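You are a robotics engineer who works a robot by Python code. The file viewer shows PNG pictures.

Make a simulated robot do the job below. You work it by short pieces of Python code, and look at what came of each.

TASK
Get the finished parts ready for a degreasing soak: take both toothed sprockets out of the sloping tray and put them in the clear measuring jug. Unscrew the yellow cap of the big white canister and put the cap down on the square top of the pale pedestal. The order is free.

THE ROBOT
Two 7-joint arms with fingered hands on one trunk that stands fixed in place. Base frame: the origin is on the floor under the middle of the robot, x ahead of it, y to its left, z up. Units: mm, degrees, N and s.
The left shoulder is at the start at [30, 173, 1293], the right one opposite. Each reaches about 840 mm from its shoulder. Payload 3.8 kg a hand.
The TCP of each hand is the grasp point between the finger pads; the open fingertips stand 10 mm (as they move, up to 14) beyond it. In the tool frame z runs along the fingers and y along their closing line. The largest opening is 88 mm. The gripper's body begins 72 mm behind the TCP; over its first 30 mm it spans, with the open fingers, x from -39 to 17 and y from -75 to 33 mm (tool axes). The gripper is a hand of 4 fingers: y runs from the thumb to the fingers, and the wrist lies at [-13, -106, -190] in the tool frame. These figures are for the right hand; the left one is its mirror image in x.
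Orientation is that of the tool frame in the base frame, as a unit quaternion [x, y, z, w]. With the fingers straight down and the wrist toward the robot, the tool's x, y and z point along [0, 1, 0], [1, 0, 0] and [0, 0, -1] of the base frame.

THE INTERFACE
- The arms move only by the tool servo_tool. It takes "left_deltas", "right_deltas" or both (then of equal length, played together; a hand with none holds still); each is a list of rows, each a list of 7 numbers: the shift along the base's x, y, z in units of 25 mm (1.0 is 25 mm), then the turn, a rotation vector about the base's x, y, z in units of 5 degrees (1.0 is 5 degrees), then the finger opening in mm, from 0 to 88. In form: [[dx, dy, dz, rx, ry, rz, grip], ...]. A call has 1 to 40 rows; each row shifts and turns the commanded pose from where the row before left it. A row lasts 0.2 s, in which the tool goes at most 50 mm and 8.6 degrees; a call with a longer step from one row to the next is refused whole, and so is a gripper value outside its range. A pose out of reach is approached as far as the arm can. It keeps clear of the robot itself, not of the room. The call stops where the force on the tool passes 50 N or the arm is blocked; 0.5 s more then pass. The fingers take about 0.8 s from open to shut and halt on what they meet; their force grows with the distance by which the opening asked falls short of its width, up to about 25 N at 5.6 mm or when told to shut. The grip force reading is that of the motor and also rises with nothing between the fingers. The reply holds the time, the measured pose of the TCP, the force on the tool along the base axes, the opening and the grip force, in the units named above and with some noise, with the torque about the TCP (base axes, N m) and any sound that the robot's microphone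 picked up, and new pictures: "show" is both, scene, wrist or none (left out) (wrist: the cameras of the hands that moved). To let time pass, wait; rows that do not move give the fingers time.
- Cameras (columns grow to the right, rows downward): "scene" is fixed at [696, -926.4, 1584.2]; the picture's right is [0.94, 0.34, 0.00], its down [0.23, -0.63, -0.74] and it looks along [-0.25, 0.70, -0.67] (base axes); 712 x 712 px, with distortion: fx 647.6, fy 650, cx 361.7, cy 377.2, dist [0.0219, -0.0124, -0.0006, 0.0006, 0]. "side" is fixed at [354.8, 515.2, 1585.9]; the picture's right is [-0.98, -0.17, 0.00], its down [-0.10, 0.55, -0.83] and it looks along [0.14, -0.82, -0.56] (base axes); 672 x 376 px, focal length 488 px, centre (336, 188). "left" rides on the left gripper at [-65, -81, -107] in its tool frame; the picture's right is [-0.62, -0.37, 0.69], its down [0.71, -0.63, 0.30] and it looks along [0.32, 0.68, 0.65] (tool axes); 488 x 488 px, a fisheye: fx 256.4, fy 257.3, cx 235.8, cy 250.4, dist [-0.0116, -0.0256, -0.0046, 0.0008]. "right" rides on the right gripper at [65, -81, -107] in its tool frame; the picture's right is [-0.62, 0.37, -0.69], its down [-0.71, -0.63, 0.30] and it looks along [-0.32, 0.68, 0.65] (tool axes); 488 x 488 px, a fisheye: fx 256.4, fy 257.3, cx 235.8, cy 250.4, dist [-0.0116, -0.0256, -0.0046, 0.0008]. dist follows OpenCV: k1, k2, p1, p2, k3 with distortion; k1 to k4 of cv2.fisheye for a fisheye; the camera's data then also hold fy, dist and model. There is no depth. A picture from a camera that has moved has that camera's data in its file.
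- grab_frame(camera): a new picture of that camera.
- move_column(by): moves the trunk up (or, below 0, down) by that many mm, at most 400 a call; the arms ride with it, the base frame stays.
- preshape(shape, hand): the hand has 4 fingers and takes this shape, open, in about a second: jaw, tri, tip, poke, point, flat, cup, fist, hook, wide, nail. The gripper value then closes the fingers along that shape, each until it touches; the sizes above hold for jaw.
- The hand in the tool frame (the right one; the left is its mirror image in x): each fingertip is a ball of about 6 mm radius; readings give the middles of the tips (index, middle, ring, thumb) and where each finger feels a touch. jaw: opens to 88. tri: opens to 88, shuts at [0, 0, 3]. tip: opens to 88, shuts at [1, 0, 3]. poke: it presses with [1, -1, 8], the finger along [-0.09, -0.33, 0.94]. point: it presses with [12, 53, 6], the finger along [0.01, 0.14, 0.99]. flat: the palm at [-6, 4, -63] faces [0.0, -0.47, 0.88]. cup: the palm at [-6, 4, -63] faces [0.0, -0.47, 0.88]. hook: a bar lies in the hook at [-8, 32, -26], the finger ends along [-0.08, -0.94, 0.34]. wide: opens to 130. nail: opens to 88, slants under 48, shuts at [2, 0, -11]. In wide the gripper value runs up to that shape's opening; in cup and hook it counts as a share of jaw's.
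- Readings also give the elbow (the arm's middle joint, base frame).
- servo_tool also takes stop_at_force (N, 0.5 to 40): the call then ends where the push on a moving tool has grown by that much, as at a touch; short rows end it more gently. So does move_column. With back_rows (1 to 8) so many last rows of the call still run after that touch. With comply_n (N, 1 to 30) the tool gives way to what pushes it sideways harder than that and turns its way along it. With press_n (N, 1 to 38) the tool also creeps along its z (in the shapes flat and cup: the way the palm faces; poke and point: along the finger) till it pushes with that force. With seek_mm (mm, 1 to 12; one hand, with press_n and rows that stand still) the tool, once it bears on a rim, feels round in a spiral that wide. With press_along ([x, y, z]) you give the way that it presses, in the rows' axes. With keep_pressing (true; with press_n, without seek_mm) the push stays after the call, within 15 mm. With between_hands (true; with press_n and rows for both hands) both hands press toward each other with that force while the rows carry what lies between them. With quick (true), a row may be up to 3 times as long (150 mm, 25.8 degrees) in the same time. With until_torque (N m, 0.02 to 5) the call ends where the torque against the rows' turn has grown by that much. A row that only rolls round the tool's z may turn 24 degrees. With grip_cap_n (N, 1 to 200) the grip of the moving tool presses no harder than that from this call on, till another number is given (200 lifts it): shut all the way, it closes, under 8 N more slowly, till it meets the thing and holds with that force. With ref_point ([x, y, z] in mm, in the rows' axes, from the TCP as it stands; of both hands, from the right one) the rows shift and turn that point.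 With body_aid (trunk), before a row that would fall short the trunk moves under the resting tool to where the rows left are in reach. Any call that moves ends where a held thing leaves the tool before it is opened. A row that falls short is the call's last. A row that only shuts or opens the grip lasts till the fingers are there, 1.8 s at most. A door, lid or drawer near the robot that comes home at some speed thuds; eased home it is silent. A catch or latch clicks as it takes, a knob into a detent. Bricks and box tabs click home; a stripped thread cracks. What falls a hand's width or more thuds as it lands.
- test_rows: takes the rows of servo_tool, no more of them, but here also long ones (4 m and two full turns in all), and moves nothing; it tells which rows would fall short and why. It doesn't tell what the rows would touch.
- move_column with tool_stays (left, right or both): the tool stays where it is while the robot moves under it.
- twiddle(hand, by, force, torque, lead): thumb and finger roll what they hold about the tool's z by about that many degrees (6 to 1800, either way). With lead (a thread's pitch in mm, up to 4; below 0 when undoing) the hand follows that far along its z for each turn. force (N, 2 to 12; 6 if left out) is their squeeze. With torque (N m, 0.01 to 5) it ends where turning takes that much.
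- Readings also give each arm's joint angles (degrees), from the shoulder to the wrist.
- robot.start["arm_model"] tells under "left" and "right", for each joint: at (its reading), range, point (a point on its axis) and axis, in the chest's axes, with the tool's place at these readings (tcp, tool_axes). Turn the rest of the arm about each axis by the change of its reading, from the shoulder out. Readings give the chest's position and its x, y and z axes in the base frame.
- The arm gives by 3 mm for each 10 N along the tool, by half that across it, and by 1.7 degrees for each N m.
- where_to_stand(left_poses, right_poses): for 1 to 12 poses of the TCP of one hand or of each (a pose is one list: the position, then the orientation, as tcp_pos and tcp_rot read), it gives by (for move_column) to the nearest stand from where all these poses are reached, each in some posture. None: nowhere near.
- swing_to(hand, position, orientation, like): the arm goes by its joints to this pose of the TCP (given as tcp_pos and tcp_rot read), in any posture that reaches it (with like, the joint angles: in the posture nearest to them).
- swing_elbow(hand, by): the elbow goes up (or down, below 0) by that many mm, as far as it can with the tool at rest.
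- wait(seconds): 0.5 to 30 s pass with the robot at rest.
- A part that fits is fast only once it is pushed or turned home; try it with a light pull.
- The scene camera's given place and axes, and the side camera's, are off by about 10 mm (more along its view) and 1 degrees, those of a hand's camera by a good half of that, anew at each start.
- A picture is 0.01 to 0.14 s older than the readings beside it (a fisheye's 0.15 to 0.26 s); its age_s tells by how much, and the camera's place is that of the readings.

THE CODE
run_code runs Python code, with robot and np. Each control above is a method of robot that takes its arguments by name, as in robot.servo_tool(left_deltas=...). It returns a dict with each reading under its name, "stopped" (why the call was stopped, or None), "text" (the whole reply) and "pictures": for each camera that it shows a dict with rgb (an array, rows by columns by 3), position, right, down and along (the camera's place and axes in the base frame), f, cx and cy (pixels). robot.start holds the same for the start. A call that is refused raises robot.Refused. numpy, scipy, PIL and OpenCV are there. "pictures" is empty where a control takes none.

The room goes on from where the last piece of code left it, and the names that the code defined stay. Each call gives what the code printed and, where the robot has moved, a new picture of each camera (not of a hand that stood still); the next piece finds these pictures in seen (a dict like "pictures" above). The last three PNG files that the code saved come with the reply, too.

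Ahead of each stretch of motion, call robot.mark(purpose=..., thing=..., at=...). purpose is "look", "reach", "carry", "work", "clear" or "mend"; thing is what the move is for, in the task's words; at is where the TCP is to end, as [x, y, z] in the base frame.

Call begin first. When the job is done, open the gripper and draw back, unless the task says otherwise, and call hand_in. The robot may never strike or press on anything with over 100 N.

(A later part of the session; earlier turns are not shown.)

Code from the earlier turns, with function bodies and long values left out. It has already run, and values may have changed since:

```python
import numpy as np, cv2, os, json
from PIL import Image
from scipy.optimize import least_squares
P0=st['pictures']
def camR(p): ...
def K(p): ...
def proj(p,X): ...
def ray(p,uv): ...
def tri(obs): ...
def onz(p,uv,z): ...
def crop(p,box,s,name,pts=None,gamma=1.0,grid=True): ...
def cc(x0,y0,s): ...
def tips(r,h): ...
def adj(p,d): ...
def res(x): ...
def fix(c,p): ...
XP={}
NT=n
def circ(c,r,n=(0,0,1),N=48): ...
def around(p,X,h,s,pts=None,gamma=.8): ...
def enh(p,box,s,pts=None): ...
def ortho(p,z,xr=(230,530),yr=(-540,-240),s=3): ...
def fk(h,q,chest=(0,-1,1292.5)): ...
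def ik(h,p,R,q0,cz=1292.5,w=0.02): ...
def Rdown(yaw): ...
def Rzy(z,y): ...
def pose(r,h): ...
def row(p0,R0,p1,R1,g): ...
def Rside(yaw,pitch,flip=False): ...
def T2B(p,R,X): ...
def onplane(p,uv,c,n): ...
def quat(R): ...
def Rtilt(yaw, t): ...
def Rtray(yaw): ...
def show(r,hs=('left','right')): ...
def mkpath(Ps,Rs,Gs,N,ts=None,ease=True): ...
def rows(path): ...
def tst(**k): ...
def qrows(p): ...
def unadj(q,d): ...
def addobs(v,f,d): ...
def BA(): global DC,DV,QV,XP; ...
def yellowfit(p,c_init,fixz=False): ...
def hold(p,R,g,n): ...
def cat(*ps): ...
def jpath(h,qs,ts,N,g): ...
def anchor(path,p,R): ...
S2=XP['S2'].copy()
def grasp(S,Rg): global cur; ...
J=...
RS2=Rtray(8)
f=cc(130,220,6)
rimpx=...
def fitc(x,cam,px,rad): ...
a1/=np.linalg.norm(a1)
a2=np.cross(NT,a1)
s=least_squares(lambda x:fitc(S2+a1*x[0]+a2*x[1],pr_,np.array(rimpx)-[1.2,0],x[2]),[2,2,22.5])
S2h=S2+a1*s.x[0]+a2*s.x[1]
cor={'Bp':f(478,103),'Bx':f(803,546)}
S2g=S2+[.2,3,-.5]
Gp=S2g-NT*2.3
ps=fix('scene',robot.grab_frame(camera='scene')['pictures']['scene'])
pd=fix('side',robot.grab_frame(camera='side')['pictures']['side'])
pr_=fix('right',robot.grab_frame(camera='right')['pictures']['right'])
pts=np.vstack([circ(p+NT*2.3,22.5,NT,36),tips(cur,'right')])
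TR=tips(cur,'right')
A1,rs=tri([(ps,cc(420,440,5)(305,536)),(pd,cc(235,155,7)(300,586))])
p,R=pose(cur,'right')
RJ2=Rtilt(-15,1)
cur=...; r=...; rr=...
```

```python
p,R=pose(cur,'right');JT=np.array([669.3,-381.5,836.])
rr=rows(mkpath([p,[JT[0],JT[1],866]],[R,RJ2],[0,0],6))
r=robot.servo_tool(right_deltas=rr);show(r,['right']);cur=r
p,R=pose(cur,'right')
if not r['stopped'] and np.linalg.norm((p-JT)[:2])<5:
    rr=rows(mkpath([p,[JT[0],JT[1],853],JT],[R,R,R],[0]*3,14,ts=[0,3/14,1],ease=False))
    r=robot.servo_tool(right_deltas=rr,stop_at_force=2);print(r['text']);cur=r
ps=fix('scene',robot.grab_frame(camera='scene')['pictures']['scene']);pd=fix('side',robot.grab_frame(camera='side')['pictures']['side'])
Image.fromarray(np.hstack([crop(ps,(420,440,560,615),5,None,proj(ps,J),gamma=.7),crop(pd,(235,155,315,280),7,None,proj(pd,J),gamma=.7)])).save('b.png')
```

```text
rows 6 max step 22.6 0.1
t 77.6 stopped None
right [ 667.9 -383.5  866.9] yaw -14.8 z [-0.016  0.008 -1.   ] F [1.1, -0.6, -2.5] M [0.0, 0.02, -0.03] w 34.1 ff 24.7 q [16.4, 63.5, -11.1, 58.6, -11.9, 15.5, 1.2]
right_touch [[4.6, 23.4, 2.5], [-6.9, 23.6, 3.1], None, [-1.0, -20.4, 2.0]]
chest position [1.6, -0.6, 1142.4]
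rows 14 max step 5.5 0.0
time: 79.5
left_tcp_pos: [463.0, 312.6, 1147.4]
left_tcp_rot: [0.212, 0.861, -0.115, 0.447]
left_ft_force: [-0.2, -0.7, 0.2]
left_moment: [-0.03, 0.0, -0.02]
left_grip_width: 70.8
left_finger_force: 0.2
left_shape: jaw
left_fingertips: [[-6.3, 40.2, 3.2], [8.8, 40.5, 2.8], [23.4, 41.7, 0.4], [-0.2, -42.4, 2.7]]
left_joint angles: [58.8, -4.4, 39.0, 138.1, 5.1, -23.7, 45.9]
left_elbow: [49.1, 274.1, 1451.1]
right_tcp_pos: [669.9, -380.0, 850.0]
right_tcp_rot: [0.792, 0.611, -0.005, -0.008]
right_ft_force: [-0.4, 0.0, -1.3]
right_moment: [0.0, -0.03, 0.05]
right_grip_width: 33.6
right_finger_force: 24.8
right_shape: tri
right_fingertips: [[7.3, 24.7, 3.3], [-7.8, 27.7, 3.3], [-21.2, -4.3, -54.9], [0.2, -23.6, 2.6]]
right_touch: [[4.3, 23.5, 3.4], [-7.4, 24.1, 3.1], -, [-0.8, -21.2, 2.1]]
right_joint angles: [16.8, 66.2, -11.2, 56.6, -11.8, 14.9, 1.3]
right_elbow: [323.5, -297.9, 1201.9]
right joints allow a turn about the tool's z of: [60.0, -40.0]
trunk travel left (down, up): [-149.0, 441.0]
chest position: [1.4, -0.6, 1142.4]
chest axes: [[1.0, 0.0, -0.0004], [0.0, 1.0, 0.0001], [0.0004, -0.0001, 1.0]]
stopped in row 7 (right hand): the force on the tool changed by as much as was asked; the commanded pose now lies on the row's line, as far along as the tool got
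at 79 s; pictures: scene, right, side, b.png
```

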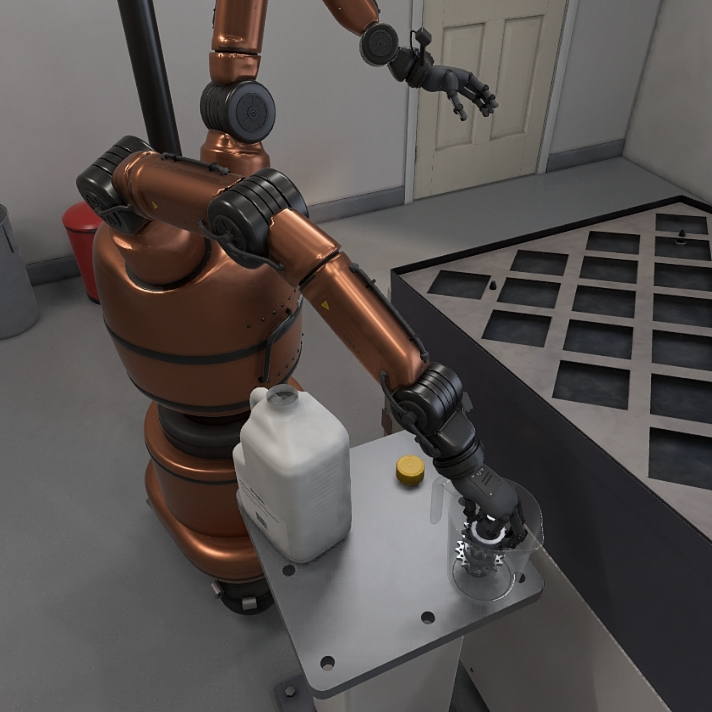

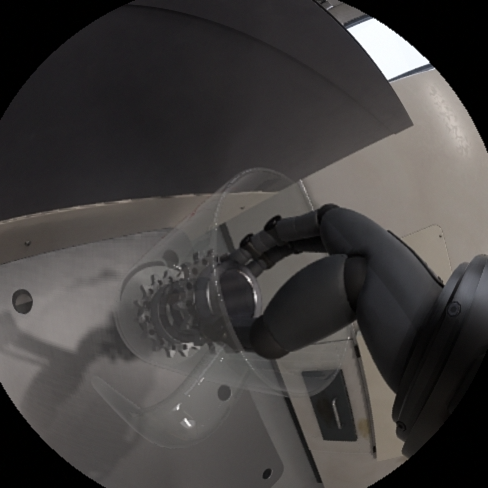

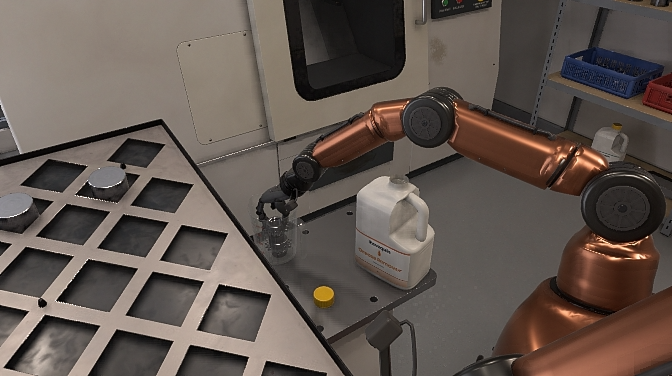

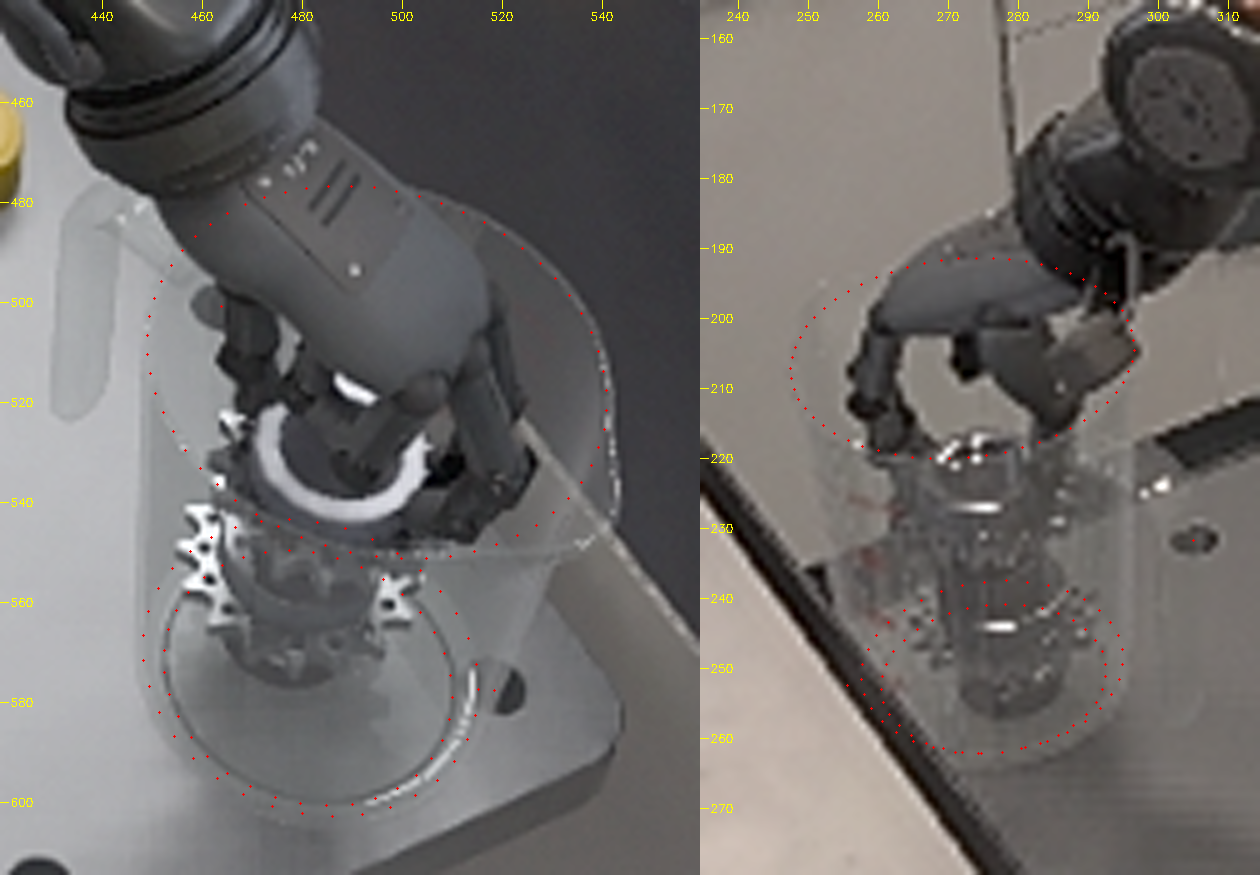

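```python
p,R=pose(cur,'right')
pr=cat([(p,R,0),(p,R,36),(p,R,43),(p,R,48)],mkpath([p,p+[0,-1,35],[669,-382,935],[630,-360,1030],[560,-320,1100]],[R]*5,[48,48,50,72,88],14,ts=[0,.22,.45,.74,1],ease=False))
rr=rows(pr);t=tst(right_deltas=rr);print(t)
if t.startswith('every'):
    robot.mark(purpose='clear',thing='second toothed sprocket and measuring jug',at=[560,-320,1100])
    r=robot.servo_tool(right_deltas=rr);print(r['text']);cur=r
ps=fix('scene',robot.grab_frame(camera='scene')['pictures']['scene']);pd=fix('side',robot.grab_frame(camera='side')['pictures']['side'])
Image.fromarray(np.hstack([crop(ps,(420,440,560,615),5,None,proj(ps,J),gamma=.7),crop(pd,(235,155,315,280),7,None,proj(pd,J),gamma=.7)])).save('b.png')
Image.fromarray(np.hstack([crop(P0['scene'],(210,350,570,712),2,None,gamma=.8),crop(ps,(210,350,570,712),2,None,gamma=.8)])).save('a.png')
```

```text
rows 17 max step 31.8 0.0
every row is in reach
time: 83.6
left_tcp_pos: [462.8, 312.7, 1147.5]
left_tcp_rot: [0.212, 0.86, -0.114, 0.449]
left_ft_force: [-0.8, 0.6, 0.5]
left_moment: [0.03, 0.03, 0.02]
left_grip_width: 70.8
left_finger_force: 0.0
left_shape: jaw
left_fingertips: [[-6.3, 40.2, 3.2], [8.8, 40.5, 2.8], [23.4, 41.7, 0.4], [-0.2, -42.4, 2.7]]
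left_joint angles: [58.7, -4.4, 39.0, 138.1, 5.1, -23.7, 45.9]
left_elbow: [49.1, 274.1, 1451.1]
right_tcp_pos: [558.3, -321.3, 1101.5]
right_tcp_rot: [0.792, 0.61, -0.007, -0.008]
right_ft_force: [0.1, 0.3, -0.4]
right_moment: [-0.01, 0.0, 0.03]
right_grip_width: 86.1
right_finger_force: 0.0
right_shape: tri
right_fingertips: [[6.5, 50.6, 3.1], [-8.0, 48.4, 3.9], [-20.6, -5.9, -47.5], [-0.1, -50.8, 1.6]]
right_joint angles: [-10.0, 23.1, -25.8, 94.9, -20.7, 24.4, 13.9]
right_elbow: [185.7, -259.7, 1415.3]
right joints allow a turn about the tool's z of: [120.0, -100.0]
trunk travel left (down, up): [-149.0, 441.0]
chest position: [1.2, -0.5, 1142.4]
chest axes: [[1.0, 0.0, -0.0002], [0.0, 1.0, 0.0], [0.0002, 0.0, 1.0]]
at 84 s; pictures: scene, right, side, b.png, a.png
```

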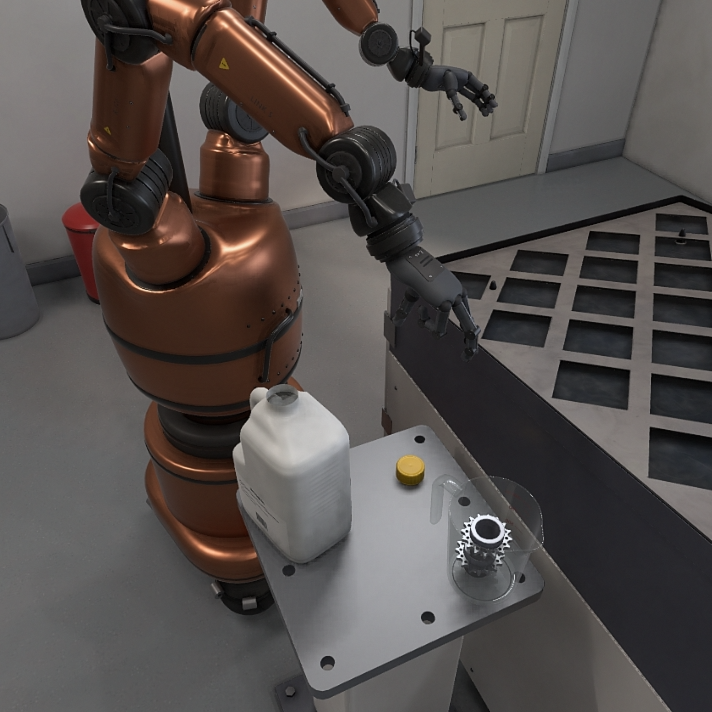

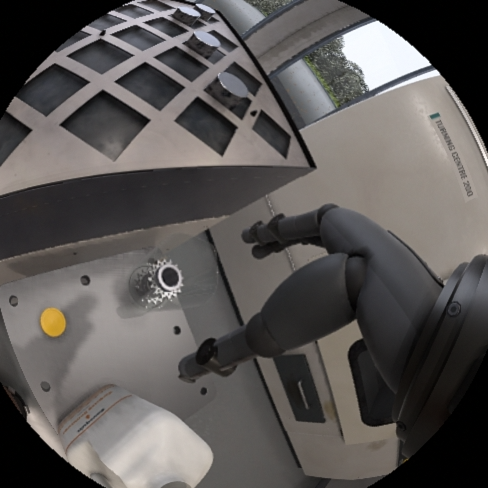

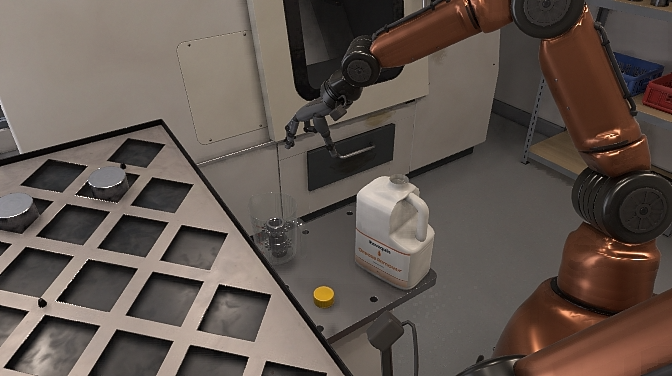

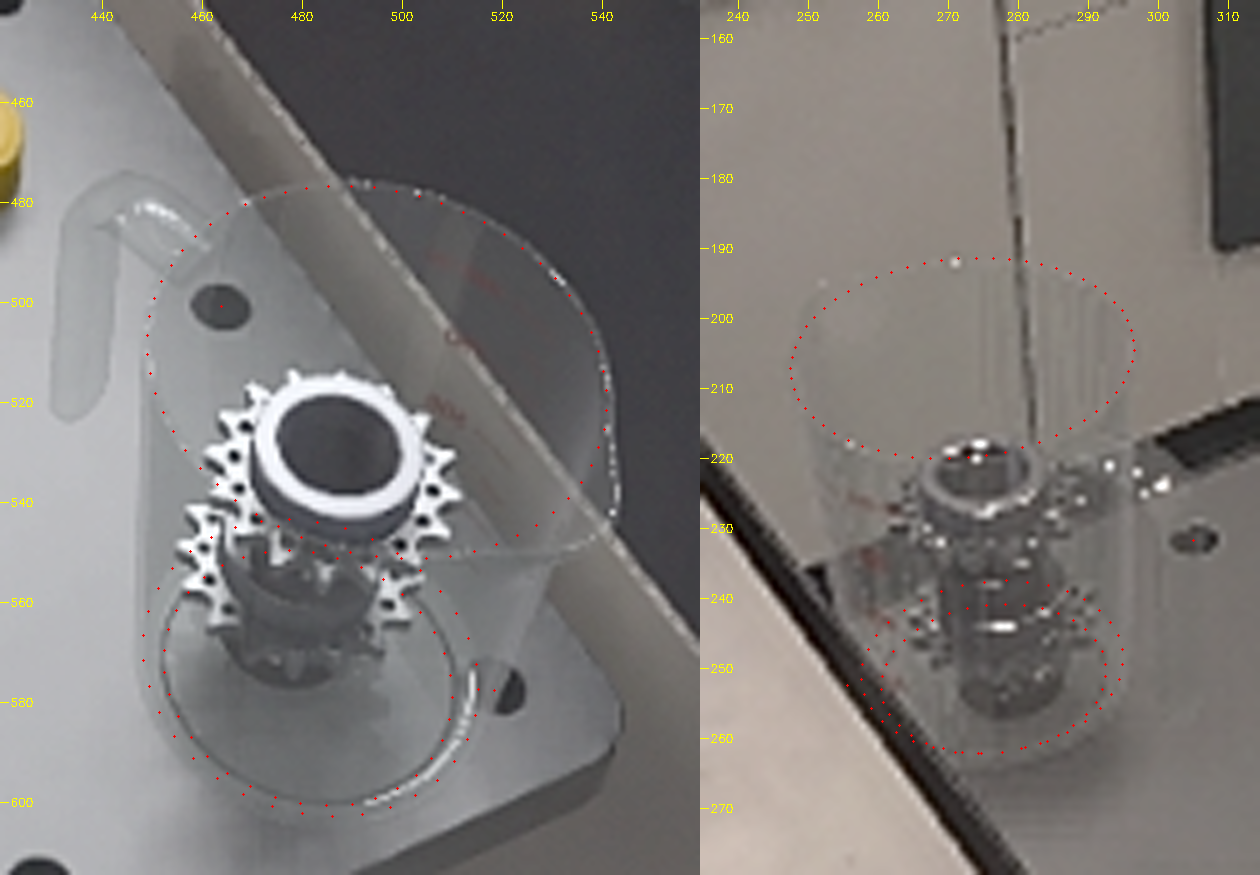

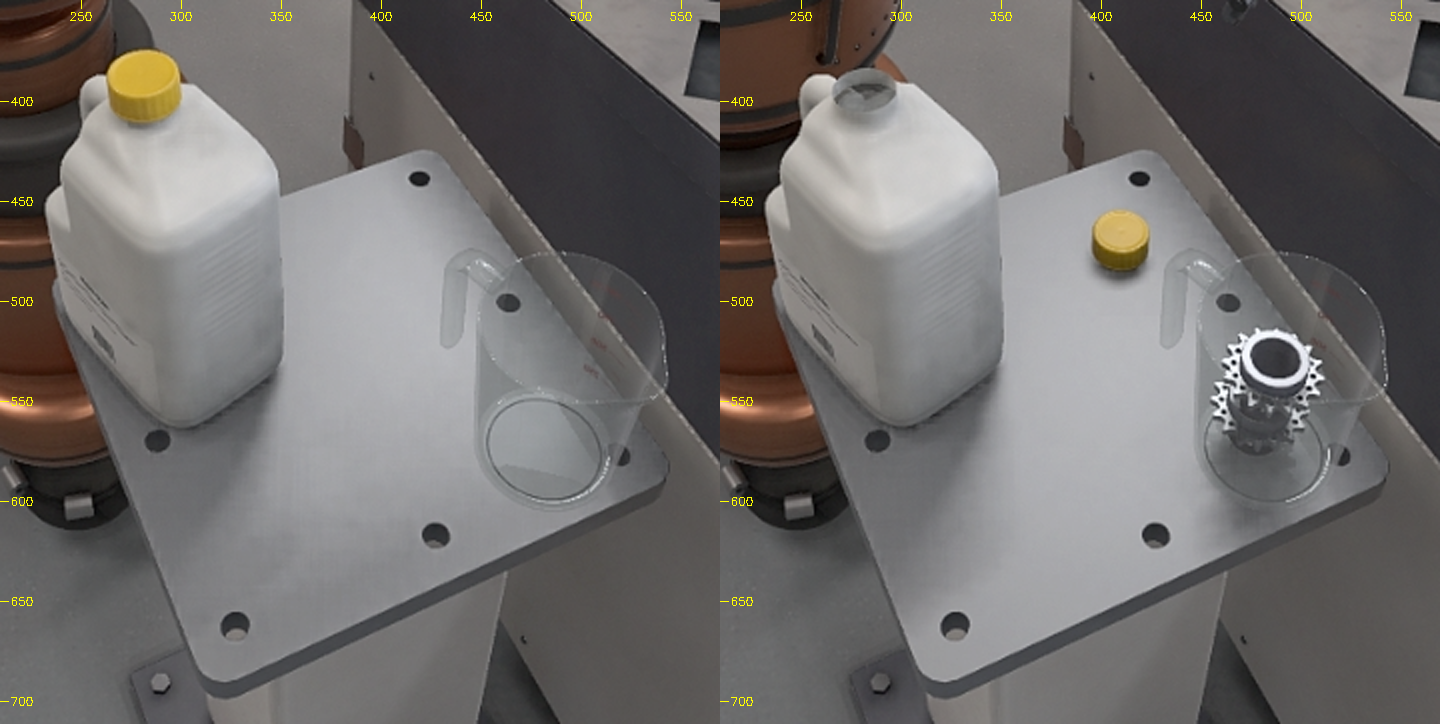

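Request:
hand_in()

```text
Handed in.
```

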